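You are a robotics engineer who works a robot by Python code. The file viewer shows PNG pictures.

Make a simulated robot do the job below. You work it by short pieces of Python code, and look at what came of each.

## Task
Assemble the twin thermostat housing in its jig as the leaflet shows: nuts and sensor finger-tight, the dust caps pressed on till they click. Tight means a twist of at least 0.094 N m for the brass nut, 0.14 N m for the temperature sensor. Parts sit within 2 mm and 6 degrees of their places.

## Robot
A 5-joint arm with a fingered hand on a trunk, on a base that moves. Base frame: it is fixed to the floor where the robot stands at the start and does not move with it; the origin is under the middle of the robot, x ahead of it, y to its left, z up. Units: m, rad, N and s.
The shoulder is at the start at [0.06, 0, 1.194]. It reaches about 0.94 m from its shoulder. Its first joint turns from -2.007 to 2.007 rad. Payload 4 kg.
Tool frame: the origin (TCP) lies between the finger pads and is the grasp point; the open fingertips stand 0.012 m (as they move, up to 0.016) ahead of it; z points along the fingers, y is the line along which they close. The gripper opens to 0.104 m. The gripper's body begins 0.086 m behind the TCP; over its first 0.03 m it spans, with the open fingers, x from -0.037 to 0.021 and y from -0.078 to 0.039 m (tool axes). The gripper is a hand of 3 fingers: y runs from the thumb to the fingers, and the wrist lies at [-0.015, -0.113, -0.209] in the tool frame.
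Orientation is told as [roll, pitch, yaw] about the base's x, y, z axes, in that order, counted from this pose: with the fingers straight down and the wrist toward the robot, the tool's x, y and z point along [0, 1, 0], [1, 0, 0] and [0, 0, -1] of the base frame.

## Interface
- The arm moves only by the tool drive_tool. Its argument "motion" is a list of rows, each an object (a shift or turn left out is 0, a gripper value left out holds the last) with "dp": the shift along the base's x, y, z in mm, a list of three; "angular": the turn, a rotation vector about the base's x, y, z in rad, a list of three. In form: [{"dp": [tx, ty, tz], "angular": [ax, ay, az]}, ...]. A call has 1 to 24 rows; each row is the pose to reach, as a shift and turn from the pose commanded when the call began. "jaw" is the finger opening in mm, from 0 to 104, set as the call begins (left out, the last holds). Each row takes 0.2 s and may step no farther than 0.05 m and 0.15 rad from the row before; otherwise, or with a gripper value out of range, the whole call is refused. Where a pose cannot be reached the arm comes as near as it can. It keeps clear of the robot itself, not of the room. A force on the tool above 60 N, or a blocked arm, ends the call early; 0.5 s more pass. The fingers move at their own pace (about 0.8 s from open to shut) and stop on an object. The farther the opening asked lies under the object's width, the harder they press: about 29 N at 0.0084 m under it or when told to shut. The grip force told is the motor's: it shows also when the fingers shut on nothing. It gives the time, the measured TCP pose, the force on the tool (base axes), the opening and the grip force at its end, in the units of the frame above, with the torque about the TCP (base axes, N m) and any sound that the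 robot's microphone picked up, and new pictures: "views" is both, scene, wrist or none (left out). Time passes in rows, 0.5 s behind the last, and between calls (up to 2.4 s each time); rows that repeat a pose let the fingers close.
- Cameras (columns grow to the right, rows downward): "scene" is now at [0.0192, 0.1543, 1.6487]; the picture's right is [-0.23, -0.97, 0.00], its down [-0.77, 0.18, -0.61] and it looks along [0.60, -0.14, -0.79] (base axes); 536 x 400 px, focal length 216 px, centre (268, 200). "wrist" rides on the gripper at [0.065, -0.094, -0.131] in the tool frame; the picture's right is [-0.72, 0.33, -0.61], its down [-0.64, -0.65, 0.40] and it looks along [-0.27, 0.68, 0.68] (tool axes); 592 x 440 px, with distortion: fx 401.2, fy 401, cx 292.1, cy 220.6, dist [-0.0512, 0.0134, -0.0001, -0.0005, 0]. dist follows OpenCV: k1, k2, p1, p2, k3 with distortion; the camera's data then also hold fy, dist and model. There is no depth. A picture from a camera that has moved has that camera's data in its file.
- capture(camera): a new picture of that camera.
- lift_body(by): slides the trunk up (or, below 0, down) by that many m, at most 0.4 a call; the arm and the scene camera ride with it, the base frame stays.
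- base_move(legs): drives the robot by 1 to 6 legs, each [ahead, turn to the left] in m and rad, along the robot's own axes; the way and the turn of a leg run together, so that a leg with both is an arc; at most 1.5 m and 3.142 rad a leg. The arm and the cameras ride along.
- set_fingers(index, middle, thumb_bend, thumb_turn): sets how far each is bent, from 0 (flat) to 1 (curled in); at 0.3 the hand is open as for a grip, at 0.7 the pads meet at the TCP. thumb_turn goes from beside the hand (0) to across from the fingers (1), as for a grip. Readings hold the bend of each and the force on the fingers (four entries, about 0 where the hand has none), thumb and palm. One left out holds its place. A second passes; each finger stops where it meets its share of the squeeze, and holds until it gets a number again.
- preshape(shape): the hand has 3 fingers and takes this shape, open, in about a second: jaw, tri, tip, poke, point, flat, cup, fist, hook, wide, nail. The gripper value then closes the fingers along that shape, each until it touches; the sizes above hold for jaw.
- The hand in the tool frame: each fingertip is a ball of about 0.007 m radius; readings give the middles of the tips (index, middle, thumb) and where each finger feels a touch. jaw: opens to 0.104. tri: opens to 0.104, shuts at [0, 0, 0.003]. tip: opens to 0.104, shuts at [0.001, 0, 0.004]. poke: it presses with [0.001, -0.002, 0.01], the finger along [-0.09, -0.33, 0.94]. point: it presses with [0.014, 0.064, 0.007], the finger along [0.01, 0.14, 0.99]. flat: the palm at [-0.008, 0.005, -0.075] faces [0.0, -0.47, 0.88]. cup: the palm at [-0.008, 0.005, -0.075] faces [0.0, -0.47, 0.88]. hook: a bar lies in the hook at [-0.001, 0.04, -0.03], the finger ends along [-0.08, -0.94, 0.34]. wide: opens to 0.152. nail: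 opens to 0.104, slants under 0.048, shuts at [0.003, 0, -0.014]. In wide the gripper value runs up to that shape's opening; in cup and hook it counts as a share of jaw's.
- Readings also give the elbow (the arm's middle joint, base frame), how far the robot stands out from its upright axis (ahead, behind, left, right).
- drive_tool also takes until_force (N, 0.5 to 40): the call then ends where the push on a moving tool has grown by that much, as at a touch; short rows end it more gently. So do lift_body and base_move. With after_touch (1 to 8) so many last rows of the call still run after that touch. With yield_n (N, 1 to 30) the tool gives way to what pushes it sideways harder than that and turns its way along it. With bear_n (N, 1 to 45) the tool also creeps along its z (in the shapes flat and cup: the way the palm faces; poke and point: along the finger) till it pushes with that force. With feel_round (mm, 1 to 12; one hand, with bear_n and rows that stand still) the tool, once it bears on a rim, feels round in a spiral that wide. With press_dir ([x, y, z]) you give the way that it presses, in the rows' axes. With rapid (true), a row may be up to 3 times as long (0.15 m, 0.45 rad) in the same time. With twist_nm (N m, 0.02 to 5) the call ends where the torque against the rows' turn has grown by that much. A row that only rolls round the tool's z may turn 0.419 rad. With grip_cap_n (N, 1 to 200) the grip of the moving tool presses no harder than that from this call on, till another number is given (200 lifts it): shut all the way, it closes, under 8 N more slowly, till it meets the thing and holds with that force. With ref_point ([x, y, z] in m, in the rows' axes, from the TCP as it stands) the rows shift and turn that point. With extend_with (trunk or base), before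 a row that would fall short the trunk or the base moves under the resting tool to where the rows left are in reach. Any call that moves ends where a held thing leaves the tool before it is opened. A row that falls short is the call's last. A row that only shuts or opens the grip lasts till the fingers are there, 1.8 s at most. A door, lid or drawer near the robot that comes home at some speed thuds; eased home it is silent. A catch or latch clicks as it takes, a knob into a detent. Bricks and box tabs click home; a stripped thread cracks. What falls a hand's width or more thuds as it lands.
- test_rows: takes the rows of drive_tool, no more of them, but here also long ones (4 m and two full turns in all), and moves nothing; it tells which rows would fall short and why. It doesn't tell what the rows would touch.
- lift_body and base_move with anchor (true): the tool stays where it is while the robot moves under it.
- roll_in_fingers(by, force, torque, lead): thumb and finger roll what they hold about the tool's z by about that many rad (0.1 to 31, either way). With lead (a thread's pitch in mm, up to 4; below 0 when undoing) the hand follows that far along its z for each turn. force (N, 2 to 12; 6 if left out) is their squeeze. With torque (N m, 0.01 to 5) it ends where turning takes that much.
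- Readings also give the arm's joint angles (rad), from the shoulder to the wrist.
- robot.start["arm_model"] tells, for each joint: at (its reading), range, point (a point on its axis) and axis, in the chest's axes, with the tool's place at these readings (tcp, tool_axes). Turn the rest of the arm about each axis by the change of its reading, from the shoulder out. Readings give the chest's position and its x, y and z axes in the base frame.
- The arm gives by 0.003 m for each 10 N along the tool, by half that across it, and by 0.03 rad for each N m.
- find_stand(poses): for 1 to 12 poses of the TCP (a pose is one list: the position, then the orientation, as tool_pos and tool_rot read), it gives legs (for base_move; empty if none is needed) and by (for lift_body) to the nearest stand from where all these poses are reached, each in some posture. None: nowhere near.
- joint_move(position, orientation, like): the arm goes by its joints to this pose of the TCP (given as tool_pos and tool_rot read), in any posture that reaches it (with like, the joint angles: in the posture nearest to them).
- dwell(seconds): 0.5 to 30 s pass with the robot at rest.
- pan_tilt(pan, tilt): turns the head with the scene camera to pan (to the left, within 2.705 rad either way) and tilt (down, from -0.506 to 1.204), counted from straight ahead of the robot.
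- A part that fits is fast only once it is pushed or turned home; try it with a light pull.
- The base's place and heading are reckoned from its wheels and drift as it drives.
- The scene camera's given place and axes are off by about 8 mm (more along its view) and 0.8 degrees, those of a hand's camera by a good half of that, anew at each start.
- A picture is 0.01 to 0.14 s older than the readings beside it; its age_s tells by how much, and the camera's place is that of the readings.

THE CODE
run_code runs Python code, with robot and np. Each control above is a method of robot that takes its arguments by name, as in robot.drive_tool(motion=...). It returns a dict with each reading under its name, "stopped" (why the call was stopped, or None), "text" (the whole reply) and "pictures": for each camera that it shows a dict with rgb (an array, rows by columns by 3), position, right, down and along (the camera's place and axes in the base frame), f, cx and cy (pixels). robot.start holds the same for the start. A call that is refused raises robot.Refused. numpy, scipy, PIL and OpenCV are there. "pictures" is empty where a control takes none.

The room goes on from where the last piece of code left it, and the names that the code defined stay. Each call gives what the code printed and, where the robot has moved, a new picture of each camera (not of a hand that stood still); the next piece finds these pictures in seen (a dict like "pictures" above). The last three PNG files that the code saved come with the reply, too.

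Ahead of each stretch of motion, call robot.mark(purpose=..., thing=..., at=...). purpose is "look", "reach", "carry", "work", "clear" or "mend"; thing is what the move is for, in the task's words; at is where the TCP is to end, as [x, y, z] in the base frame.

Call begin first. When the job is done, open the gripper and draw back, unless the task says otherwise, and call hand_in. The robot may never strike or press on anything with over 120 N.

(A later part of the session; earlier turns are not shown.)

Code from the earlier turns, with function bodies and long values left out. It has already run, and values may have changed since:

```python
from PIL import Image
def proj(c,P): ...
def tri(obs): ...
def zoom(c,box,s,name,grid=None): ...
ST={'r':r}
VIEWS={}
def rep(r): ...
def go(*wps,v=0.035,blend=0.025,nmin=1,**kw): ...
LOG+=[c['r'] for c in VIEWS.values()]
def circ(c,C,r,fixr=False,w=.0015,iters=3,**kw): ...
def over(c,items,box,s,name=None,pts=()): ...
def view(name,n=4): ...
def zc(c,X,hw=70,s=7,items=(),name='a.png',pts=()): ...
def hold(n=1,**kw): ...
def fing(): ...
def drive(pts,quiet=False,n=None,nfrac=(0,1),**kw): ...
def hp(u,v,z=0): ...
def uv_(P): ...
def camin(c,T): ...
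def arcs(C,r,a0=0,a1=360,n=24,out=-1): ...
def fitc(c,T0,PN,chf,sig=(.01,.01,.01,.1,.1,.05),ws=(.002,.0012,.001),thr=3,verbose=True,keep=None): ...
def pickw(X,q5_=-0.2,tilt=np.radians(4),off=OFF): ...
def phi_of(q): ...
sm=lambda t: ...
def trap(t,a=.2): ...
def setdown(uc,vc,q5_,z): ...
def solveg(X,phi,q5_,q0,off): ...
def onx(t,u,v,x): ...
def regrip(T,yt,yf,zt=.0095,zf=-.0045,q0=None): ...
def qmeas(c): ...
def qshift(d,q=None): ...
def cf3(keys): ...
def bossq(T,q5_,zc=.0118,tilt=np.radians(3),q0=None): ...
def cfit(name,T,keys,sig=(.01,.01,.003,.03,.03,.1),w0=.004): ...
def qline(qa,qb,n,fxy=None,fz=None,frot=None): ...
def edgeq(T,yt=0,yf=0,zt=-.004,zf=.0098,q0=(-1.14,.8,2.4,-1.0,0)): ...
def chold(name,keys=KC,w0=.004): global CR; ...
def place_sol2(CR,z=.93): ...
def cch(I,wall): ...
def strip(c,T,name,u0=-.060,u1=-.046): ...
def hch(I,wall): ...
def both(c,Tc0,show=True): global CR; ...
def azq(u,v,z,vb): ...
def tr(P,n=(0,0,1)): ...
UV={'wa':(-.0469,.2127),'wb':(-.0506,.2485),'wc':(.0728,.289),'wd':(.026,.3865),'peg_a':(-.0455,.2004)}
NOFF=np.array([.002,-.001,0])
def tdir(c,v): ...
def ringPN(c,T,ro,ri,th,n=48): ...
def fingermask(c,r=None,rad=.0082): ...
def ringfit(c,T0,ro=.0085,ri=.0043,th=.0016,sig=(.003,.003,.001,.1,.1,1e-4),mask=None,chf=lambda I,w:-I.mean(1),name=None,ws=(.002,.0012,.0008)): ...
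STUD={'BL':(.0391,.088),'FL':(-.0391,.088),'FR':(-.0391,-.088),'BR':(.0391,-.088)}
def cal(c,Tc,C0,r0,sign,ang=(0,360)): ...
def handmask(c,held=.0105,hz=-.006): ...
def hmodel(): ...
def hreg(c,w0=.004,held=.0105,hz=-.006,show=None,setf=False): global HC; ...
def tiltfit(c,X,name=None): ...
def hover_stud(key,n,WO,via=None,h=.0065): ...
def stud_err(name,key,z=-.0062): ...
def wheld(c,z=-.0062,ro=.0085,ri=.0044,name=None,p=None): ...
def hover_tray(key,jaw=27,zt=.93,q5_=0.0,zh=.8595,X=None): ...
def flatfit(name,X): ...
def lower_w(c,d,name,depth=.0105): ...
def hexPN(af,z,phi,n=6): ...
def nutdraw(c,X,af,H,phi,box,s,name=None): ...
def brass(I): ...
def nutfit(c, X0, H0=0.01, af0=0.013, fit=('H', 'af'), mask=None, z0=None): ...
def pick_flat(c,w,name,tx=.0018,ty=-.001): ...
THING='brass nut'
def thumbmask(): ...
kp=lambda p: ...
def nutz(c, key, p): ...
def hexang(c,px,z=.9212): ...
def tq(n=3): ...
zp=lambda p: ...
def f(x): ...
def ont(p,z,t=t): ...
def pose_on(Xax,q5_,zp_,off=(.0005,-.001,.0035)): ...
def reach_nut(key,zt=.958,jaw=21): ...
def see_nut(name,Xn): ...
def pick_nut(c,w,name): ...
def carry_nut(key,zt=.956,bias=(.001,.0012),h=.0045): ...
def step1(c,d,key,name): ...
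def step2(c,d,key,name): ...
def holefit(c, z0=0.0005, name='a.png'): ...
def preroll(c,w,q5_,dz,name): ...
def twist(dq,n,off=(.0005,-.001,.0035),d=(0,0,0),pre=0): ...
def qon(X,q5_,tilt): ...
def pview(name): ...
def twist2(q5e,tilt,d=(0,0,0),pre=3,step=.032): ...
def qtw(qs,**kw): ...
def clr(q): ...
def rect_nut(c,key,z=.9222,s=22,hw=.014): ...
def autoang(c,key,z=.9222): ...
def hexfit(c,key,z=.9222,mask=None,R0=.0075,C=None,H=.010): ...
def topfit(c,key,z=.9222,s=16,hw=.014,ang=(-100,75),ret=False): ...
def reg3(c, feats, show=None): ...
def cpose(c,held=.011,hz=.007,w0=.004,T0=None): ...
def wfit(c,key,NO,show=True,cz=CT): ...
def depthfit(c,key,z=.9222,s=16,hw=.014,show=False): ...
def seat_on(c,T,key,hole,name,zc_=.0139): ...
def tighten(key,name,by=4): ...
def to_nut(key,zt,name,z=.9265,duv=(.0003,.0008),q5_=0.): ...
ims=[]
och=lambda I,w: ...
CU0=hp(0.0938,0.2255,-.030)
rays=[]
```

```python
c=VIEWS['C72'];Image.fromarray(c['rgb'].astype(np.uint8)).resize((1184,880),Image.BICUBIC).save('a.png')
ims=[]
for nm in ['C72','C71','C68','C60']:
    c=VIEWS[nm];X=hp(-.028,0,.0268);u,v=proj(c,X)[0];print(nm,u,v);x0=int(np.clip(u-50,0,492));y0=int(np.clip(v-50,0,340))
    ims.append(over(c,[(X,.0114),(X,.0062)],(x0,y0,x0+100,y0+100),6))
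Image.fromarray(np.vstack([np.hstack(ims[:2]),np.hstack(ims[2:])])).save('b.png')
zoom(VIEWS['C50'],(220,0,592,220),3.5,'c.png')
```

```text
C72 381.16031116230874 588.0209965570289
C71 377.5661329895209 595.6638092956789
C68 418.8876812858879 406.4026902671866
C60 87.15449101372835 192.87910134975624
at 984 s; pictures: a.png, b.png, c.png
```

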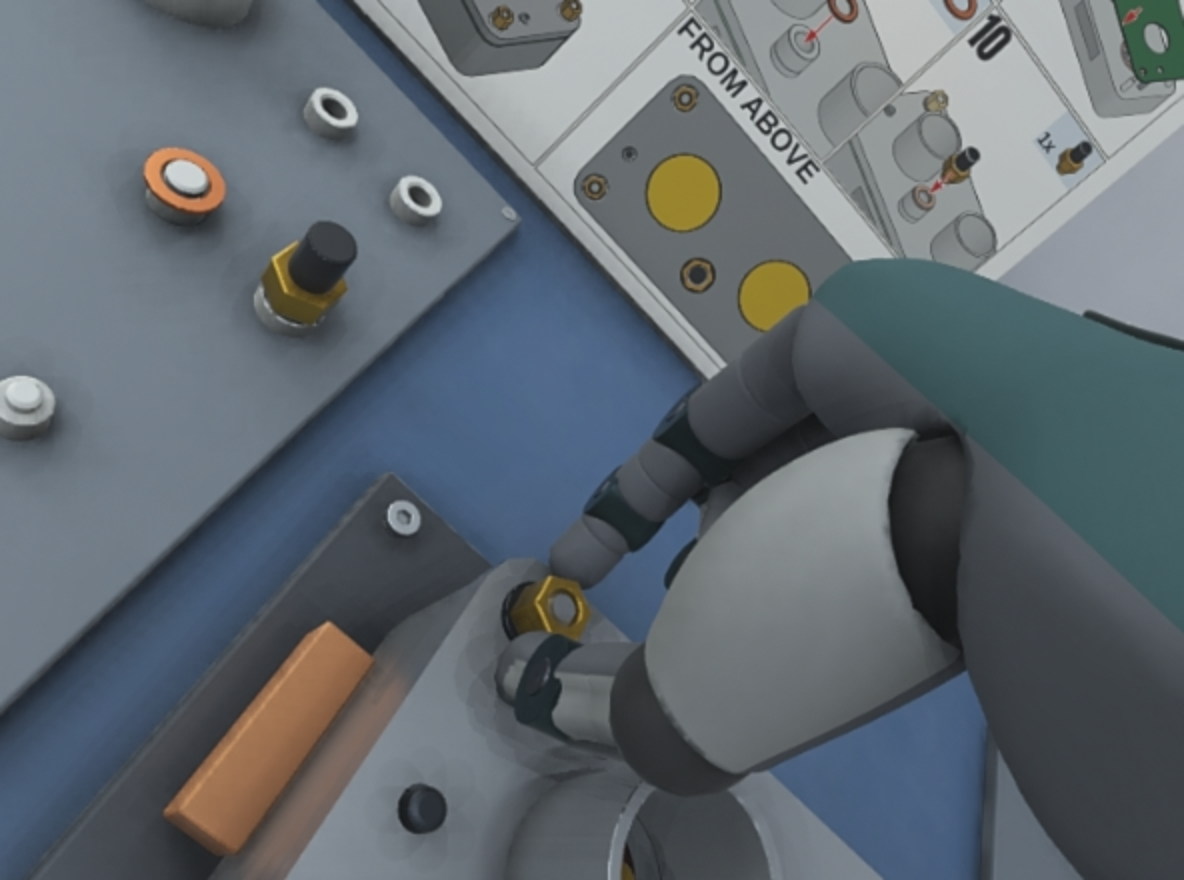

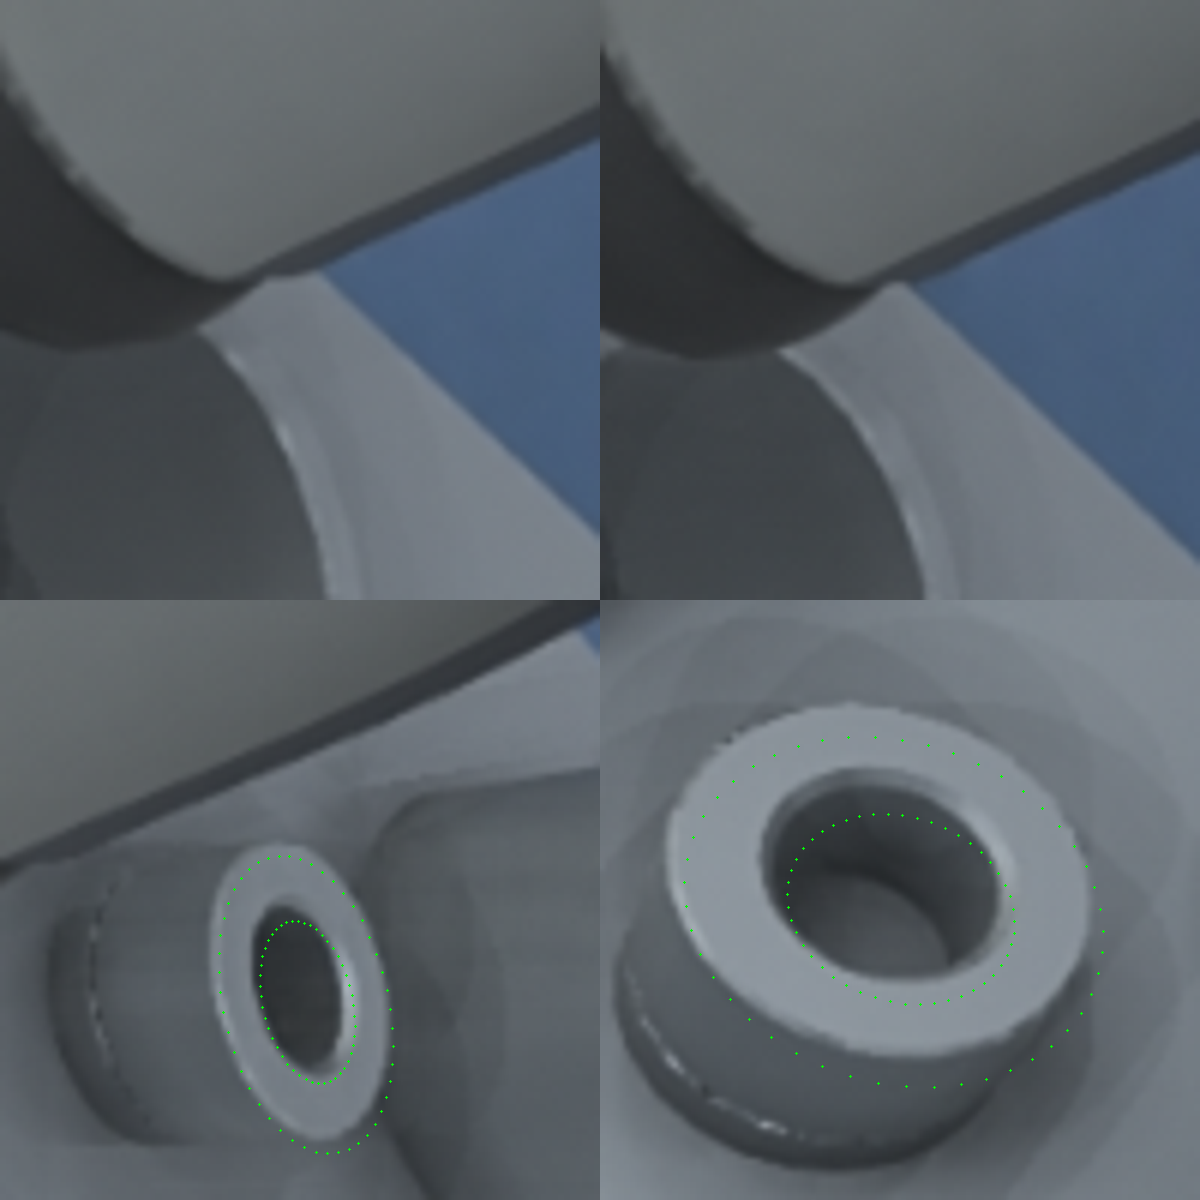

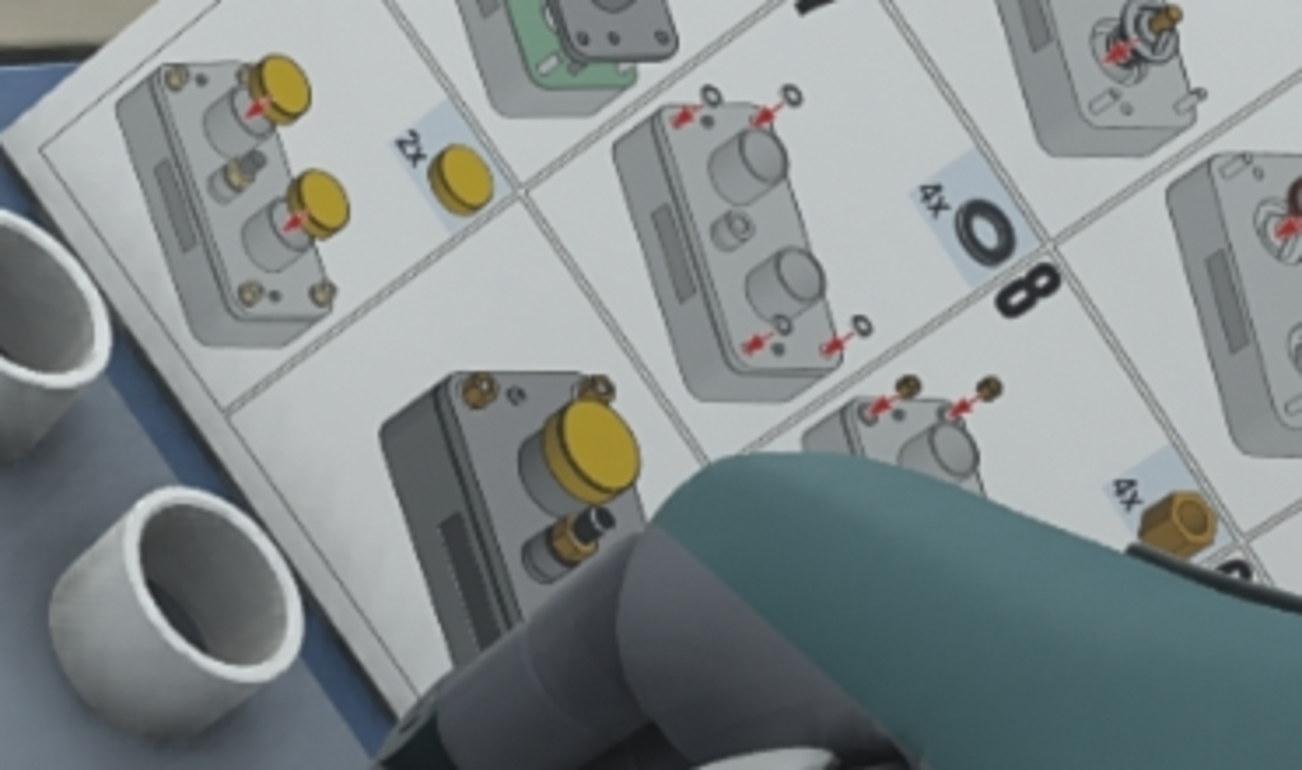

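```python
L=[(nm,c['r']['finger_gap'],c['r']['grasp_force'],c['r']['fingertips'][0],c['r']['fingertips'][2],c['P'][2].round(4)) for nm,c in VIEWS.items() if 'r' in c and c['r'].get('shape')=='nail']
for l in L: print(l)
```

```text
('R4', 0.0519, 7.4, [0.0008, 0.0286, -0.0114], [-0.0003, -0.0309, -0.0115], np.float64(0.8551))
('R5', 0.0516, 7.1, [0.0006, 0.0286, -0.0114], [0.0008, -0.0297, -0.0124], np.float64(0.8873))
('R6', 0.0476, 0.1, [0.0005, 0.0278, -0.0107], [0.0005, -0.0278, -0.0134], np.float64(0.9104))
('R7', 0.0553, 0.2, [-0.0003, 0.035, -0.0078], [0.0006, -0.0365, -0.0092], np.float64(0.8586))
('R8', 0.0512, 6.8, [0.0011, 0.0278, -0.0119], [0.0008, -0.0297, -0.0124], np.float64(0.8982))
('R9', 0.0512, 7.9, [0.0011, 0.0278, -0.0119], [0.0008, -0.0297, -0.0124], np.float64(0.8981))
('R10', 0.054, 0.0, [0.0007, 0.0298, -0.0092], [0.0007, -0.0309, -0.0098], np.float64(0.8987))
('R11', 0.0171, 6.8, [0.0031, 0.012, -0.0155], [0.0017, -0.0149, -0.0164], np.float64(0.8943))
('R12', 0.0164, 0.0, [0.0028, 0.0149, -0.0137], [0.0019, -0.0162, -0.0156], np.float64(0.8954))
('R13', 0.0164, 0.0, [0.0028, 0.0149, -0.0137], [0.0019, -0.0162, -0.0156], np.float64(0.9502))
('S1', 0.056, 0.1, [-0.0007, 0.0354, -0.0083], [0.0003, -0.0356, -0.0088], np.float64(0.8855))
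('S2', 0.0411, 6.7, [0.0014, 0.0273, -0.0132], [0.001, -0.0277, -0.0153], np.float64(0.8864))
('S3', 0.0408, 6.8, [0.0014, 0.0273, -0.0132], [0.001, -0.0277, -0.0153], np.float64(0.8992))
('S4', 0.0408, 6.8, [0.0014, 0.0273, -0.0132], [0.001, -0.0277, -0.0153], np.float64(0.8953))
('S5', 0.0408, 6.7, [0.0014, 0.0273, -0.0132], [0.001, -0.0277, -0.0153], np.float64(0.8947))
('S6', 0.0533, 0.1, [-0.0003, 0.0339, -0.0101], [-0.0005, -0.0359, -0.0097], np.float64(0.9009))
('S7', 0.0535, 0.0, [-0.0003, 0.0339, -0.0101], [0.0001, -0.0351, -0.0113], np.float64(0.9551))
('X7', 0.0402, 0.0, [0.0013, 0.026, -0.0144], [0.0007, -0.03, -0.0145], np.float64(0.877))
('X8', 0.0402, 0.0, [0.0013, 0.026, -0.0144], [0.0007, -0.03, -0.0145], np.float64(0.877))
('X9', 0.0433, 0.2, [0.0002, 0.0285, -0.0136], [0.0007, -0.0299, -0.0156], np.float64(0.8632))
('X10', 0.0281, 5.2, [0.0027, 0.0208, -0.0138], [0.0018, -0.0233, -0.0143], np.float64(0.8616))
('X11', 0.0265, 5.4, [0.0023, 0.0201, -0.0127], [0.0016, -0.0235, -0.0148], np.float64(0.8729))
('X12', 0.0264, 5.1, [0.0023, 0.0201, -0.0127], [0.0016, -0.0235, -0.0148], np.float64(0.9334))
('Y1', 0.0264, 4.7, [0.0023, 0.0201, -0.0127], [0.0016, -0.0235, -0.0148], np.float64(0.9332))
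('Y2', 0.0286, 5.3, [0.0023, 0.0201, -0.0127], [0.0002, -0.0233, -0.0155], np.float64(0.9225))
('Y3', 0.0286, 5.3, [0.0023, 0.0201, -0.0127], [0.0002, -0.0233, -0.0155], np.float64(0.9225))
('Y4', 0.0273, 4.9, [0.0017, 0.0196, -0.0134], [0.0012, -0.0238, -0.0135], np.float64(0.9254))
('Y5', 0.0274, 5.0, [0.0017, 0.0196, -0.0134], [0.0012, -0.0238, -0.0135], np.float64(0.9149))
('Y6', 0.0278, 5.0, [0.0019, 0.0196, -0.014], [0.001, -0.0229, -0.0145], np.float64(0.9135))
('Y7', 0.0278, 4.6, [0.0019, 0.0196, -0.014], [0.001, -0.0229, -0.0145], np.float64(0.9119))
('Y8', 0.0281, 4.7, [0.0027, 0.0199, -0.0143], [0.001, -0.0229, -0.0145], np.float64(0.9061))
('Y9', 0.0276, 5.3, [0.0027, 0.0199, -0.0143], [0.001, -0.0229, -0.0145], np.float64(0.9059))
('Y10', 0.0362, 0.1, [0.0017, 0.0251, -0.0133], [0.0011, -0.027, -0.0142], np.float64(0.9065))
('Y11', 0.0377, 0.0, [0.0018, 0.0259, -0.0138], [0.001, -0.0269, -0.015], np.float64(0.9821))
('A1', 0.0914, 0.0, [0.0009, 0.0584, 0.0018], [-0.0007, -0.0586, 0.0016], np.float64(0.963))
('A2', 0.0914, 0.1, [0.0009, 0.0584, 0.0018], [-0.0007, -0.0586, 0.0016], np.float64(0.9622))
('A3', 0.0277, 0.0, [0.0021, 0.0199, -0.0134], [0.0025, -0.0215, -0.0148], np.float64(0.8592))
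('A4', 0.011, 4.5, [0.0036, 0.0116, -0.0143], [0.0041, -0.0153, -0.0151], np.float64(0.8517))
('A5', 0.01, 2.7, [0.0029, 0.0118, -0.0129], [0.0014, -0.0141, -0.0146], np.float64(0.8666))
('A6', 0.01, 3.0, [0.0029, 0.0118, -0.0129], [0.0014, -0.0141, -0.0146], np.float64(0.9192))
('A7', 0.0097, 3.0, [0.0027, 0.0122, -0.0126], [0.0014, -0.0141, -0.0146], np.float64(0.909))
('A8', 0.0219, 0.0, [0.0027, 0.0177, -0.0141], [0.0028, -0.0198, -0.0151], np.float64(0.9273))
('A9', 0.0267, 0.1, [0.0015, 0.0208, -0.0134], [0.0025, -0.0211, -0.0155], np.float64(0.9594))
('B1', 0.0268, 0.0, [0.0015, 0.0208, -0.0134], [0.0025, -0.0211, -0.0155], np.float64(0.8616))
('B2', 0.0109, 4.9, [0.0044, 0.0119, -0.014], [0.0028, -0.0149, -0.0143], np.float64(0.8534))
('B3', 0.0107, 5.5, [0.0034, 0.013, -0.0126], [0.0028, -0.0149, -0.0143], np.float64(0.8691))
('B4', 0.0078, 4.9, [0.0033, 0.0113, -0.0126], [0.002, -0.0137, -0.0151], np.float64(0.9213))
('B5', 0.0078, 5.2, [0.0033, 0.0113, -0.0126], [0.002, -0.0137, -0.0151], np.float64(0.9174))
('B6', 0.0081, 4.7, [0.0033, 0.0113, -0.0126], [0.002, -0.0137, -0.0151], np.float64(0.9107))
('B7', 0.0185, 0.0, [0.0031, 0.0165, -0.0138], [0.0039, -0.0165, -0.0151], np.float64(0.9305))
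('B8', 0.0265, 0.1, [0.0024, 0.0201, -0.0145], [0.0016, -0.0206, -0.015], np.float64(0.8589))
('B9', 0.0106, 5.2, [0.0024, 0.0112, -0.0136], [0.0026, -0.0129, -0.0147], np.float64(0.8666))
('B10', 0.0099, 2.8, [0.0035, 0.0108, -0.0138], [0.0022, -0.0146, -0.0142], np.float64(0.9182))
('B11', 0.01, 3.0, [0.0035, 0.0108, -0.0138], [0.0022, -0.0146, -0.0142], np.float64(0.9149))
('B12', 0.01, 3.0, [0.0035, 0.0108, -0.0138], [0.0022, -0.0146, -0.0142], np.float64(0.9149))
('B13', 0.0098, 3.8, [0.0035, 0.0108, -0.0138], [0.0022, -0.0146, -0.0142], np.float64(0.9084))
('B14', 0.019, 0.0, [0.0017, 0.0168, -0.0132], [0.0022, -0.0177, -0.0146], np.float64(0.9282))
('B15', 0.019, 0.1, [0.0017, 0.0168, -0.0132], [0.0022, -0.0177, -0.0146], np.float64(0.8616))
('B16', 0.0107, 4.8, [0.0025, 0.0121, -0.0131], [0.0015, -0.0147, -0.0141], np.float64(0.8682))
('B17', 0.0107, 5.2, [0.0025, 0.0121, -0.0131], [0.0015, -0.0147, -0.0141], np.float64(0.919))
('B18', 0.0107, 5.0, [0.0025, 0.0121, -0.0131], [0.0015, -0.0147, -0.0141], np.float64(0.9173))
('B19', 0.0107, 5.5, [0.0025, 0.0121, -0.0131], [0.0015, -0.0147, -0.0141], np.float64(0.906))
('B20', 0.019, 0.1, [0.0022, 0.0164, -0.0132], [0.002, -0.0183, -0.016], np.float64(0.9257))
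at 984 s; pictures: none, as the robot has not moved
```

```python
ims=[]
for nm in ['B8','B9','B12','B16','B18','A5']:
    c=VIEWS[nm];g=dict(c);g['rgb']=255*np.clip(c['rgb']/200,0,1)**.7
    ims.append(over(g,[],(235,255,335,355),5))
Image.fromarray(np.vstack([np.hstack(ims[:3]),np.hstack(ims[3:])])).save('a.png')
ims=[]
for nm in ['C51','C52b','C2','B8']:
    c=VIEWS[nm];X=hp(0.0941,0.2255,-.030);u,v=proj(c,X)[0];x0=int(np.clip(u-40,0,512));y0=int(np.clip(v-40,0,360))
    ims.append(over(c,[(X,.0105),(X+[0,0,-.012],.009,(255,0,0))],(x0,y0,x0+80,y0+80),7))
for nm in ['A3','B2']:
    c=VIEWS[nm];X=hp(0.0941,0.2255,-.030);u,v=proj(c,X)[0];x0=int(np.clip(u-40,0,512));y0=int(np.clip(v-40,0,360))
    ims.append(over(c,[(X,.0105),(X+[0,0,-.012],.009,(255,0,0))],(x0,y0,x0+80,y0+80),7))
Image.fromarray(np.vstack([np.hstack(ims[:3]),np.hstack(ims[3:])])).save('b.png')
```

```text
at 984 s; pictures: a.png, b.png
```

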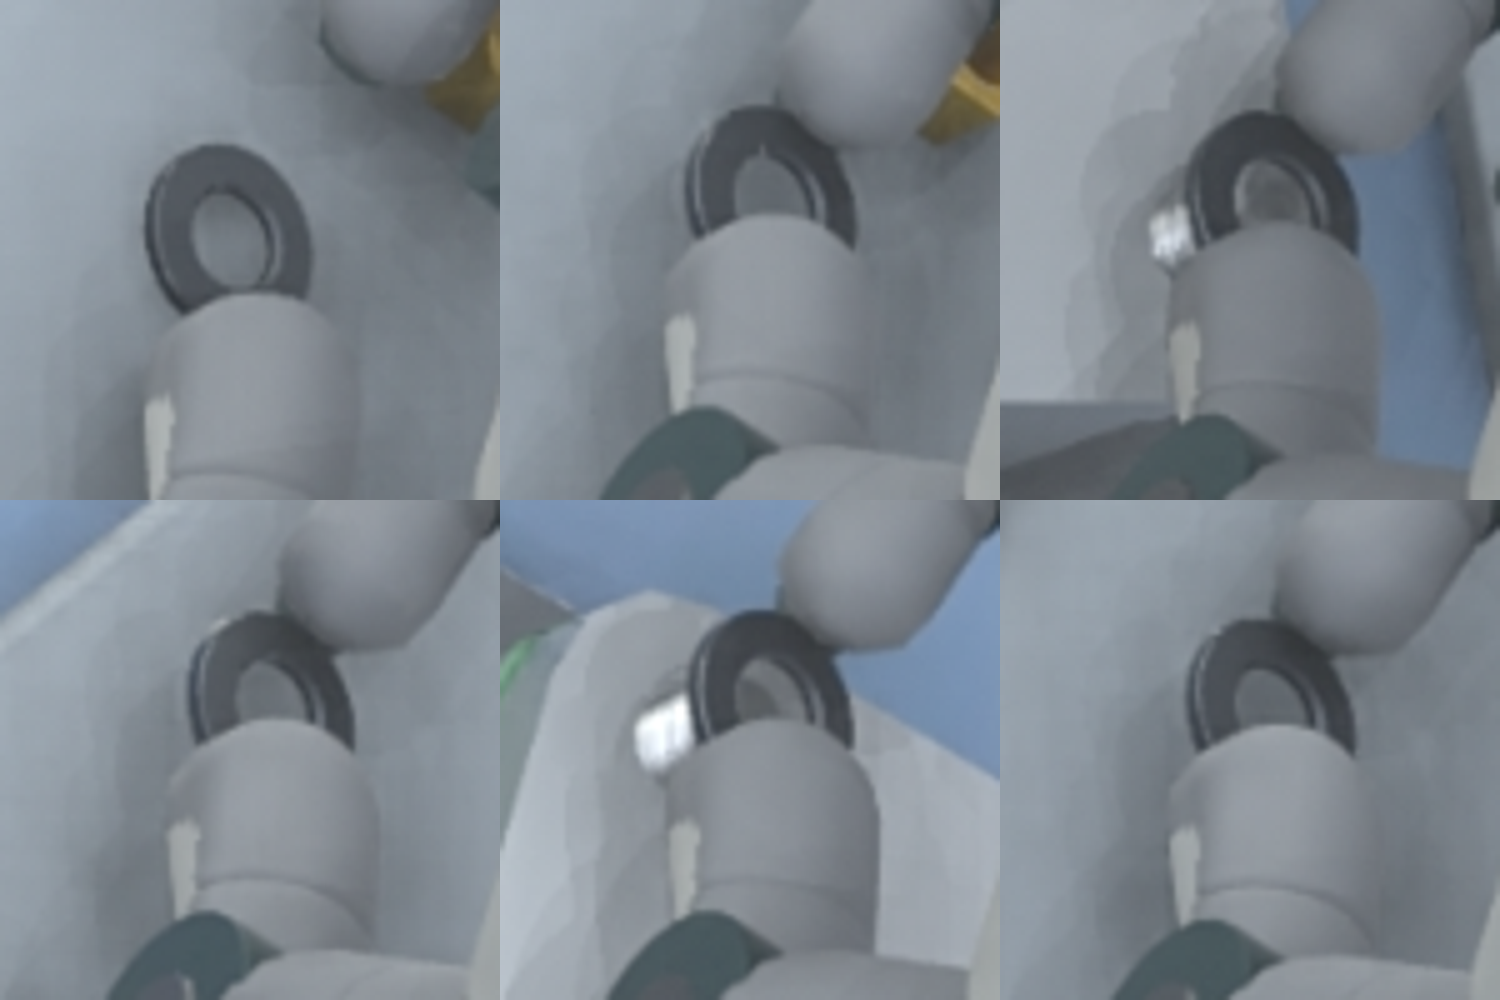

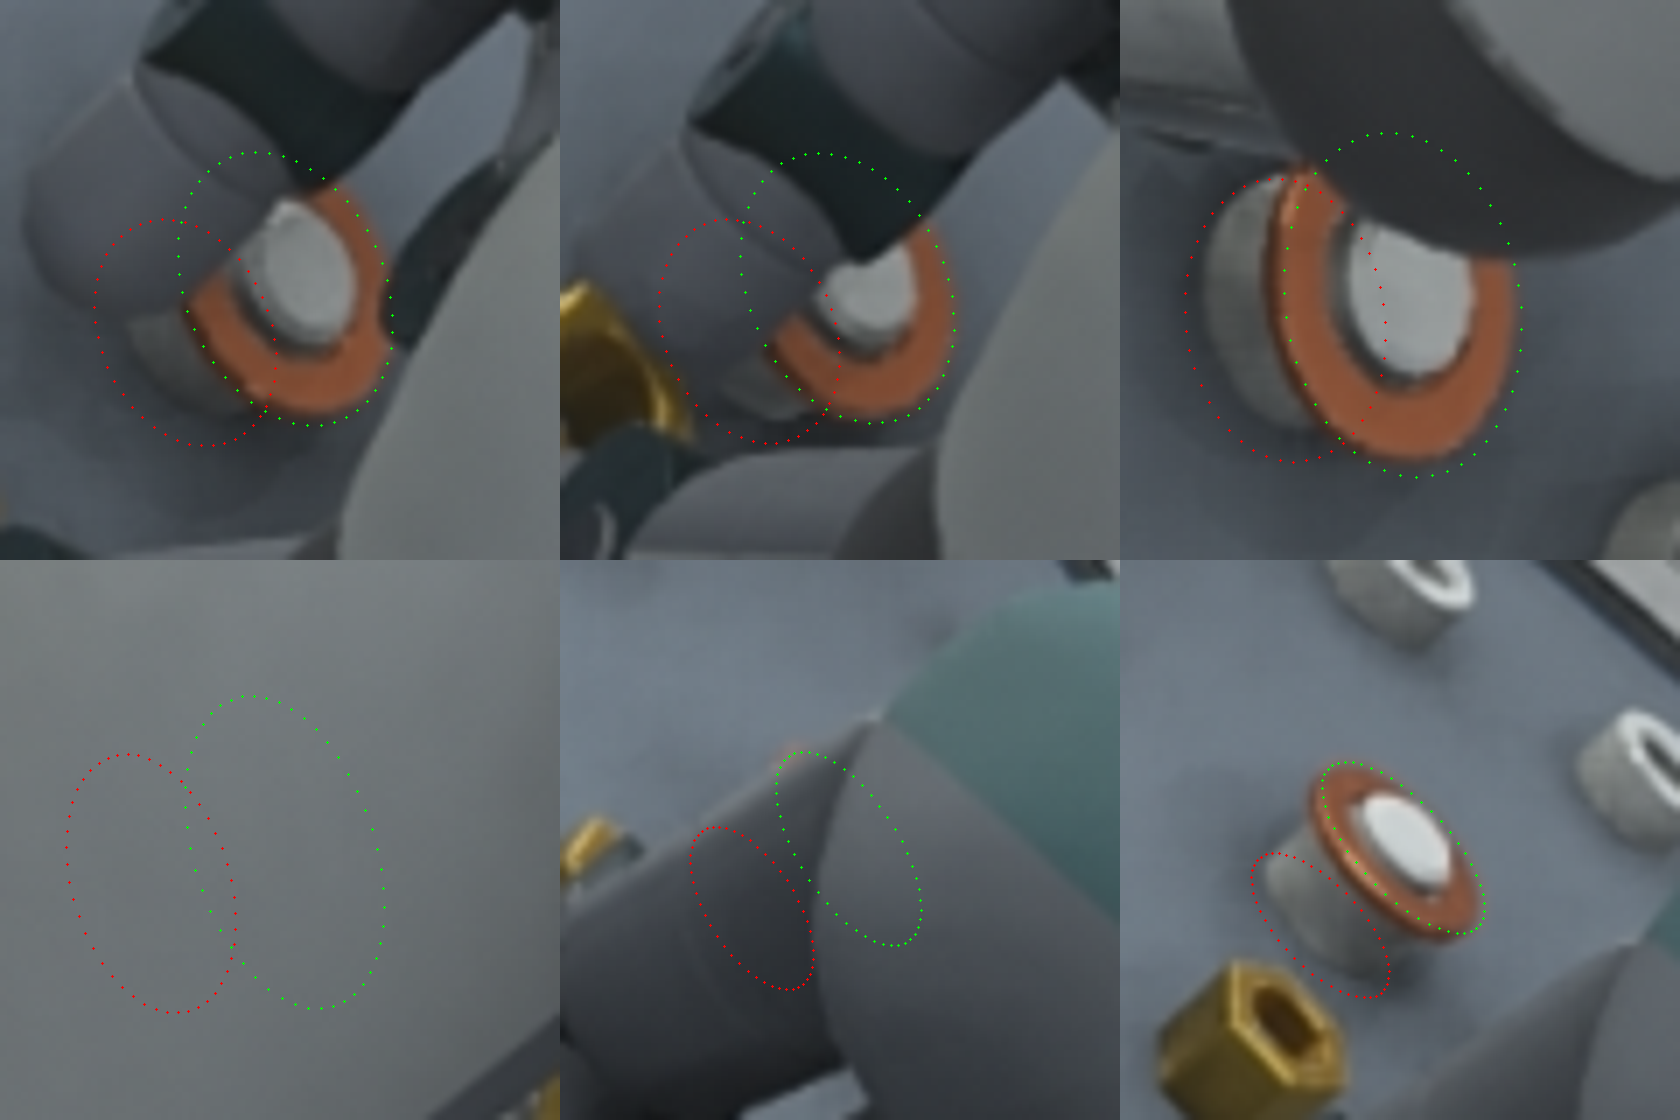

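```python
for lo,hi in((.005,.012),(.012,.017),(.017,.023),(.023,.033),(.033,.06)):
    for grip in (0,1):
        S=[np.array(l['fingertips']) for l in LOG if l.get('shape')=='tip' and lo<l['finger_gap']<=hi and (l['grasp_force']>2)==grip]
        if S: print(lo,hi,grip,len(S),np.mean(S,0).round(4).tolist())
for nm in ['C56','C57','C58','C59','C60','C61','C62','C63','C64','C65','C66','C67','C68','C69','C70']:
    c=VIEWS[nm];X=hp(-.028,0,.0268);p=proj(c,X)[0]
    if not(30<p[0]<560 and 30<p[1]<412): continue
    import io,contextlib
    with contextlib.redirect_stdout(io.StringIO()): T,E=cpose(c,held=.009,hz=.004)
    X=T[0]+T[1]@[-.028,0,.0172]
    try:
        C,r_,m,E=circ(c,X,.0114,w=.002,sign=-1)
        print(nm,p.round(),(T[1].T@(C-T[0])).round(4),round(r_,4),round(m,3),len(E),'cover',uv_(T[0]),T[1][:,2].round(3),((c['position']-C)/np.linalg.norm(c['position']-C)).round(2))
    except Exception as e: print(nm,'x')
```

```text
0.005 0.012 0 1 [[0.001, 0.011, 0.0034], [-0.0078, -0.003, -0.0577], [0.0003, -0.0139, 0.0026]]
0.005 0.012 1 53 [[0.0012, 0.0093, 0.0037], [-0.0086, -0.0024, -0.0582], [-0.0001, -0.0114, 0.0022]]
0.012 0.017 0 15 [[0.0021, 0.0144, 0.0043], [-0.0087, -0.0033, -0.0504], [-0.0016, -0.016, 0.003]]
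0.012 0.017 1 4 [[0.0005, 0.0119, 0.0035], [-0.0084, -0.003, -0.0589], [-0.0001, -0.012, 0.0022]]
0.017 0.023 0 53 [[0.0002, 0.0166, 0.0039], [-0.0088, -0.0036, -0.0478], [-0.0001, -0.0178, 0.0028]]
0.017 0.023 1 1 [[0.0012, 0.0111, 0.0027], [-0.0079, -0.0045, -0.049], [0.0011, -0.0124, 0.0004]]
0.023 0.033 0 6 [[0.0001, 0.0201, 0.0038], [-0.0085, -0.0035, -0.0475], [-0.0, -0.0212, 0.0031]]
0.033 0.06 0 3 [[-0.0002, 0.0357, 0.0042], [-0.0098, -0.0043, -0.0466], [0.0, -0.0375, 0.003]]
0.033 0.06 1 1 [[0.0002, 0.0258, 0.0046], [-0.0079, -0.0031, -0.0546], [0.0001, -0.03, 0.0023]]
C60 [ 87. 193.] [-0.0278  0.0001  0.0172] 0.0114 0.076 72 cover [0.0005 0.0013 0.9112] [-0.004 -0.002  1.   ] [-0.5  -0.13  0.86]
C61 [ 89. 188.] [-0.0278  0.0001  0.0172] 0.0114 0.068 72 cover [0.0011 0.0018 0.9103] [-0.003 -0.002  1.   ] [-0.51 -0.13  0.85]
C62 [ 89. 186.] [-0.0277  0.0001  0.0172] 0.0114 0.076 72 cover [0.0008 0.0012 0.9108] [-0.003 -0.002  1.   ] [-0.51 -0.13  0.85]
C63 [ 89. 186.] [-0.0277  0.0001  0.0172] 0.0114 0.074 72 cover [0.0009 0.0013 0.9109] [-0.003 -0.002  1.   ] [-0.51 -0.13  0.85]
C64 [162. 122.] [-0.0276  0.0001  0.0172] 0.0114 0.092 72 cover [0.0007 0.0015 0.9101] [-0.001 -0.004  1.   ] [-0.68 -0.16  0.72]
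C65 [ 66. 228.] [-0.0278  0.0001  0.0172] 0.0113 0.065 72 cover [0.0005 0.0013 0.9108] [-0.004 -0.001  1.   ] [-0.47 -0.14  0.87]
C66 [ 46. 280.] [-0.0278  0.0002  0.0172] 0.0113 0.097 66 cover [0.0004 0.0014 0.9107] [-0.002 -0.001  1.   ] [-0.42 -0.17  0.89]
C67 [ 44. 277.] [-0.0278  0.0002  0.0172] 0.0113 0.066 64 cover [-0.0001  0.0011  0.9103] [-0.003 -0.001  1.   ] [-0.42 -0.17  0.89]
C68 [419. 406.] [-0.0261 -0.0014  0.0172] 0.0117 0.077 72 cover [0.     0.001  0.9085] [-0.008  0.001  1.   ] [-0.64  0.5   0.59]
C69 [418. 402.] [-0.0265 -0.0004  0.0172] 0.0099 0.27 49 cover [0.     0.0003 0.9093] [-0.008 -0.002  1.   ] [-0.64  0.49  0.58]
C70 [422. 403.] [-0.0254 -0.0019  0.0172] 0.0117 0.135 72 cover [0.     0.0008 0.9087] [-0.007  0.     1.   ] [-0.65  0.5   0.58]
at 984 s; pictures: none, as the robot has not moved
```

```python
print(STUD)
THING='copper washer'
CU=hp(0.0941,0.2255,-.03125)
PB=np.array([0.0001,-0.0007,0.0032])
Pg,ng,qg=pickw(CU+[0,0,.0015],q5_=0.,tilt=np.radians(-2),off=PB);print(Pg,qg)
robot.mark(purpose='reach',thing='copper washer',at=Pg.tolist())
Ph=Pg+[0,0,.014]
r=go(np.r_[ST['cmd'][:2],.952],np.r_[Ph[:2],.945],Ph,v=.028,blend=.025,n=ng,nfrac=(.2,.75),jaw=31);fing()
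c=view('E1')
C,r_,m,E=circ(c,CU+[0,0,.0005],.0105,w=.003,ch=[1,0,-1],sign=-1);print(uv_(C),r_,m,len(E),'in tool',(c['R'].T@(C-c['P'])).round(4))
zc(c,C,hw=60,s=8,items=[(C,r_)],pts=E);None
```

```text
{'BL': (0.0391, 0.088), 'FL': (-0.0391, 0.088), 'FR': (-0.0391, -0.088), 'BR': (0.0391, -0.088)}
[0.7106 0.1405 0.8735] [-1.6554  0.8973  1.7747 -0.2111  0.    ]
t 986.2 P [0.7099, 0.1399, 0.8866] rot [-0.002, -0.029, 0.568] F [-0.2, -0.2, 0.3] T [0.0, 0.0, 0.0] gap 0.0277 g 0.1 joints allow a turn about the tool's z of: [0.0, 0.0]
   fused [0.7104 0.1405 0.888 ] err [-0.2  0.   0.5]
tips [[0.0005, 0.0218, 0.0035], [-0.0083, -0.0038, -0.047], [-0.0001, -0.0233, 0.003]] ff [0.0, 0.0, 0.1, 0.0, 0.0, 0.0] {}
[0.0942 0.2255 0.8692] 0.01062849170766452 0.06930231531029896 67 in tool [ 0.0002 -0.0012  0.0186]
box 199 254 s 8
at 986 s; pictures: scene, wrist, a.png
```

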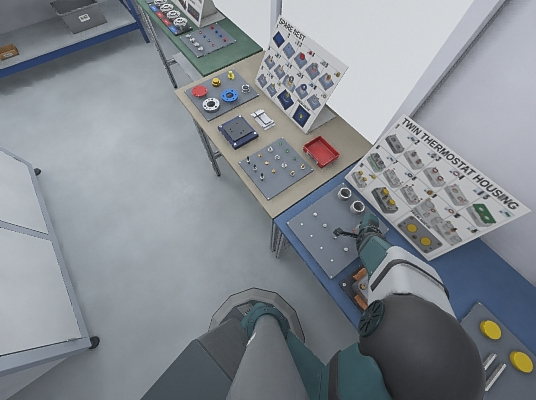

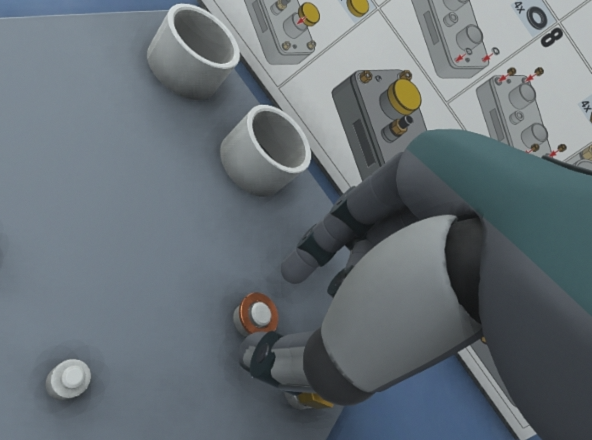

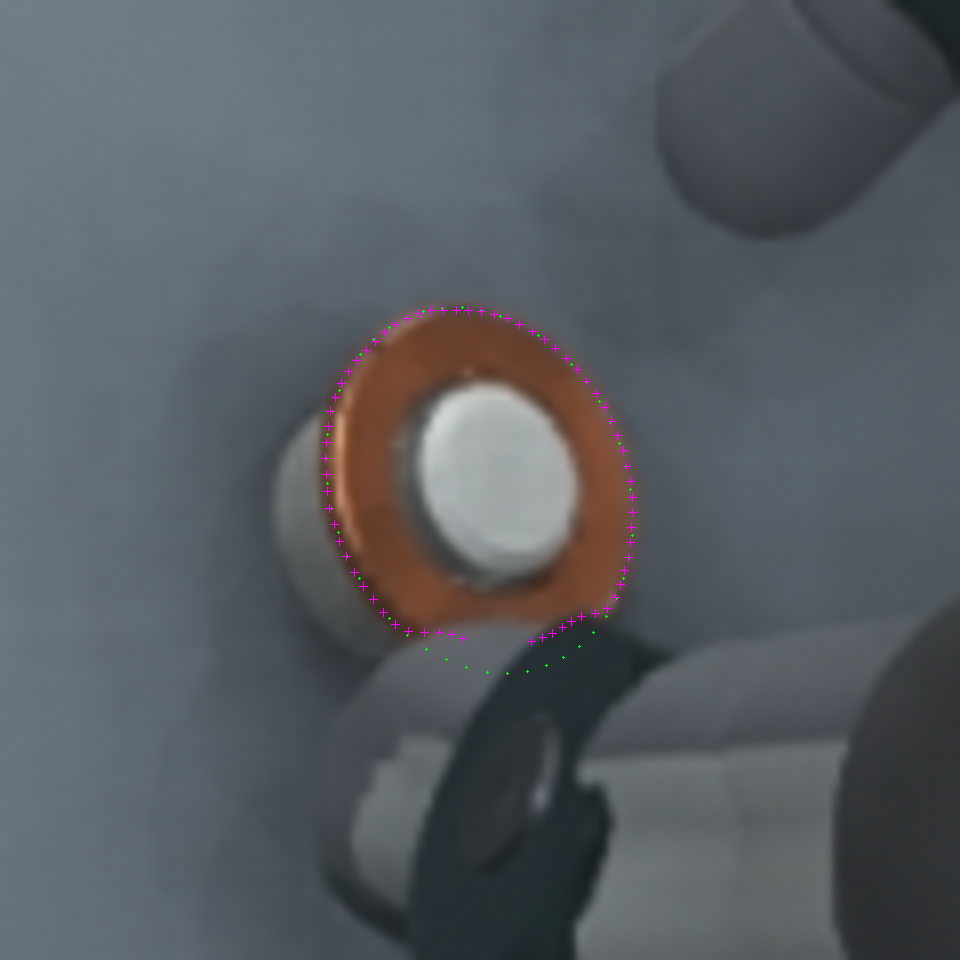

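```python
w=c['R'].T@(C-[0,0,.0002]-c['P']);d=c['R']@(w-[.0001,-.0007,.0047]);print(d)
a=ST['cmd'].copy()
r=drive([a+d*s for s in(.35,.75,1)]);fing()
c2=view('E2')
C2,r2,m,E=circ(c2,C,.0105,w=.002,ch=[1,0,-1],sign=-1);print(uv_(C2),r2,m,len(E),'in tool',(c2['R'].T@(C2-c2['P'])).round(4))
zc(c2,C2,hw=60,s=8,items=[(C2,r2)],pts=E);None
```

```text
[-0.0001 -0.     -0.0141]
t 987.0 P [0.7105, 0.1412, 0.8728] rot [-0.002, -0.029, 0.568] F [0.0, -0.3, -0.5] T [-0.01, 0.02, -0.02] gap 0.0277 g 0.1 joints allow a turn about the tool's z of: [0.0, 0.0]
   fused [0.7112 0.1414 0.8738] err [0.8 0.9 0.5]
tips [[0.0005, 0.0218, 0.0035], [-0.0083, -0.0038, -0.047], [-0.0001, -0.0233, 0.003]] ff [0.0, 0.0, 0.0, 0.1, 0.0, 0.1] {}
[0.0949 0.2256 0.8692] 0.010700209416310832 0.11819426917435064 72 in tool [-0.0005 -0.0008  0.0045]
box 218 246 s 8
at 987 s; pictures: scene, wrist, a.png
```

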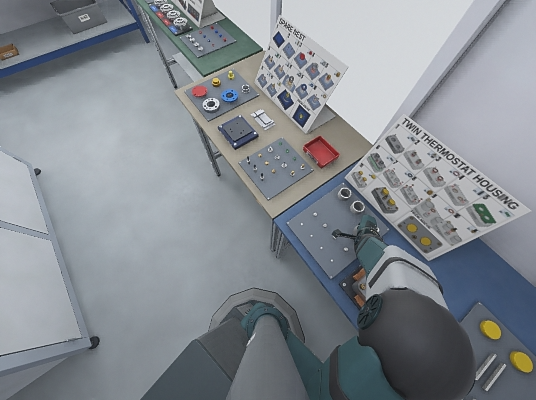

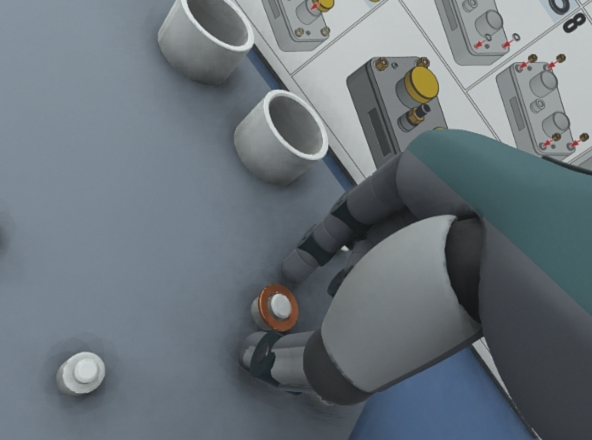

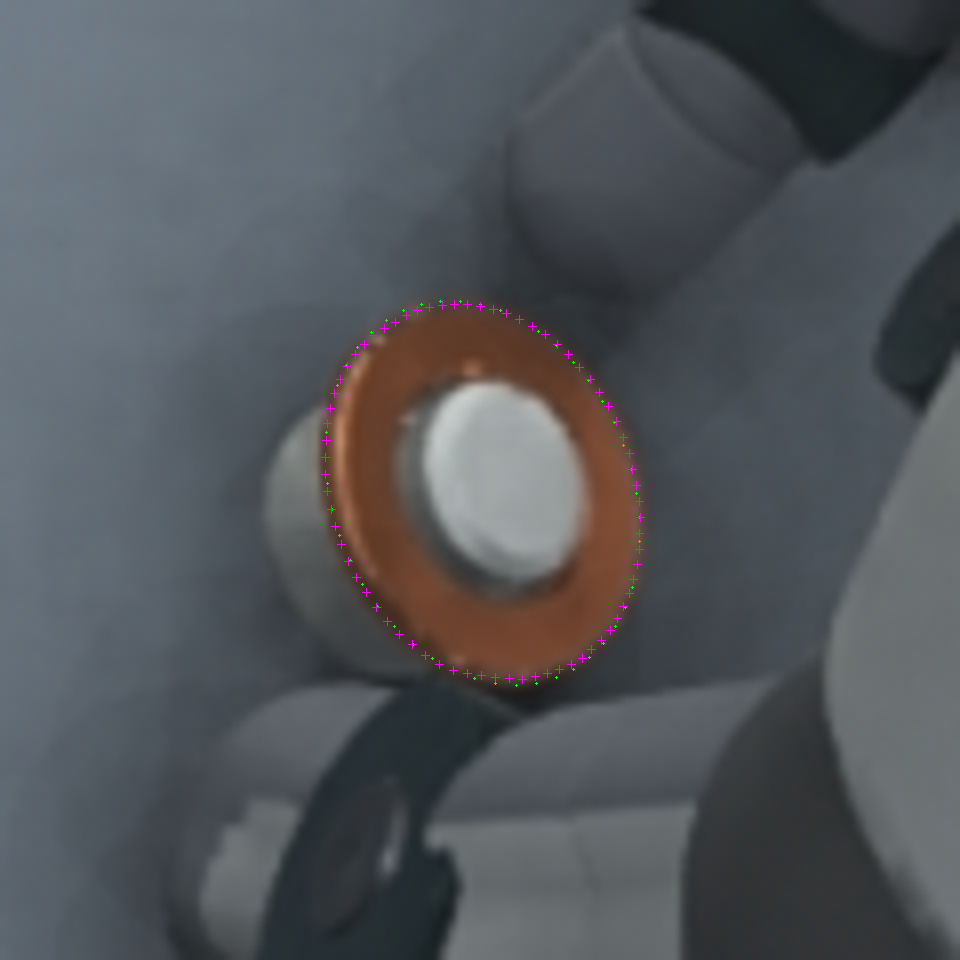

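```python
r=hold(4,jaw=0,grip_cap_n=4,quiet=True);rep(r);fing()
c3=view('E3')
C3,r3,m,E=circ(c3,C2,.0106,w=.0015,ch=[1,0,-1],sign=-1);print(uv_(C3),r3,m,len(E),'in tool',(c3['R'].T@(C3-c3['P'])).round(4))
zc(c3,C3,hw=60,s=8,items=[(C3,r3)],pts=E,name='b.png')
if r['grasp_force']>2 and r['finger_gap']>.012:
    robot.mark(purpose='carry',thing='copper washer',at=hp(-.028,0,.033).tolist())
    a=ST['cmd'].copy();r=drive([a+[0,0,z] for z in(.003,.008,.014)]);fing()
    c4=view('E4');zc(c4,c4['P']+c4['R']@[0,-.0008,.0045],hw=60,s=8)
```

```text
t 988.7 P [0.71, 0.1409, 0.8726] rot [-0.002, -0.029, 0.568] F [0.8, 1.1, 0.4] T [0.01, -0.03, 0.01] gap 0.0161 g 3.6 mean force: [0.65, 0.25, 0.15] touch: [[-0.0002, 0.0093, 0.0043], -, [0.0001, -0.0103, 0.0032]] joints allow a turn about the tool's z of: [0.0, 0.0]
tips [[0.0, 0.0146, 0.004], [-0.0077, -0.0027, -0.0538], [0.0003, -0.0156, 0.0031]] ff [4.5, 0.0, 0.0, 0.0, 2.9, 0.0] {'touch': [[-0.0002, 0.0093, 0.0043], None, [0.0001, -0.0103, 0.0032]]}
[0.0936 0.2253 0.8692] 0.010815223730058374 0.05733095341982006 47 in tool [-0.0005 -0.001   0.0039]
box 219 246 s 8
t 989.7 P [0.7093, 0.1404, 0.8851] rot [-0.002, -0.029, 0.568] F [0.7, 0.8, 0.3] T [0.03, 0.04, 0.0] gap 0.0164 g 3.7 touch: [[0.0006, 0.0092, 0.0038], -, [-0.0002, -0.011, 0.0033]] joints allow a turn about the tool's z of: [0.0, 0.0]
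   fused [0.7101 0.1406 0.8869] err [-0.4  0.2 -0.5]
tips [[0.0013, 0.0141, 0.0037], [-0.0076, -0.0031, -0.0549], [-0.0002, -0.0169, 0.0035]] ff [3.6, 0.1, 0.0, 0.0, 3.6, 0.0] {'touch': [[0.0006, 0.0092, 0.0038], None, [-0.0002, -0.011, 0.0033]]}
box 217 245 s 8
at 990 s; pictures: scene, wrist, b.png, a.png
```

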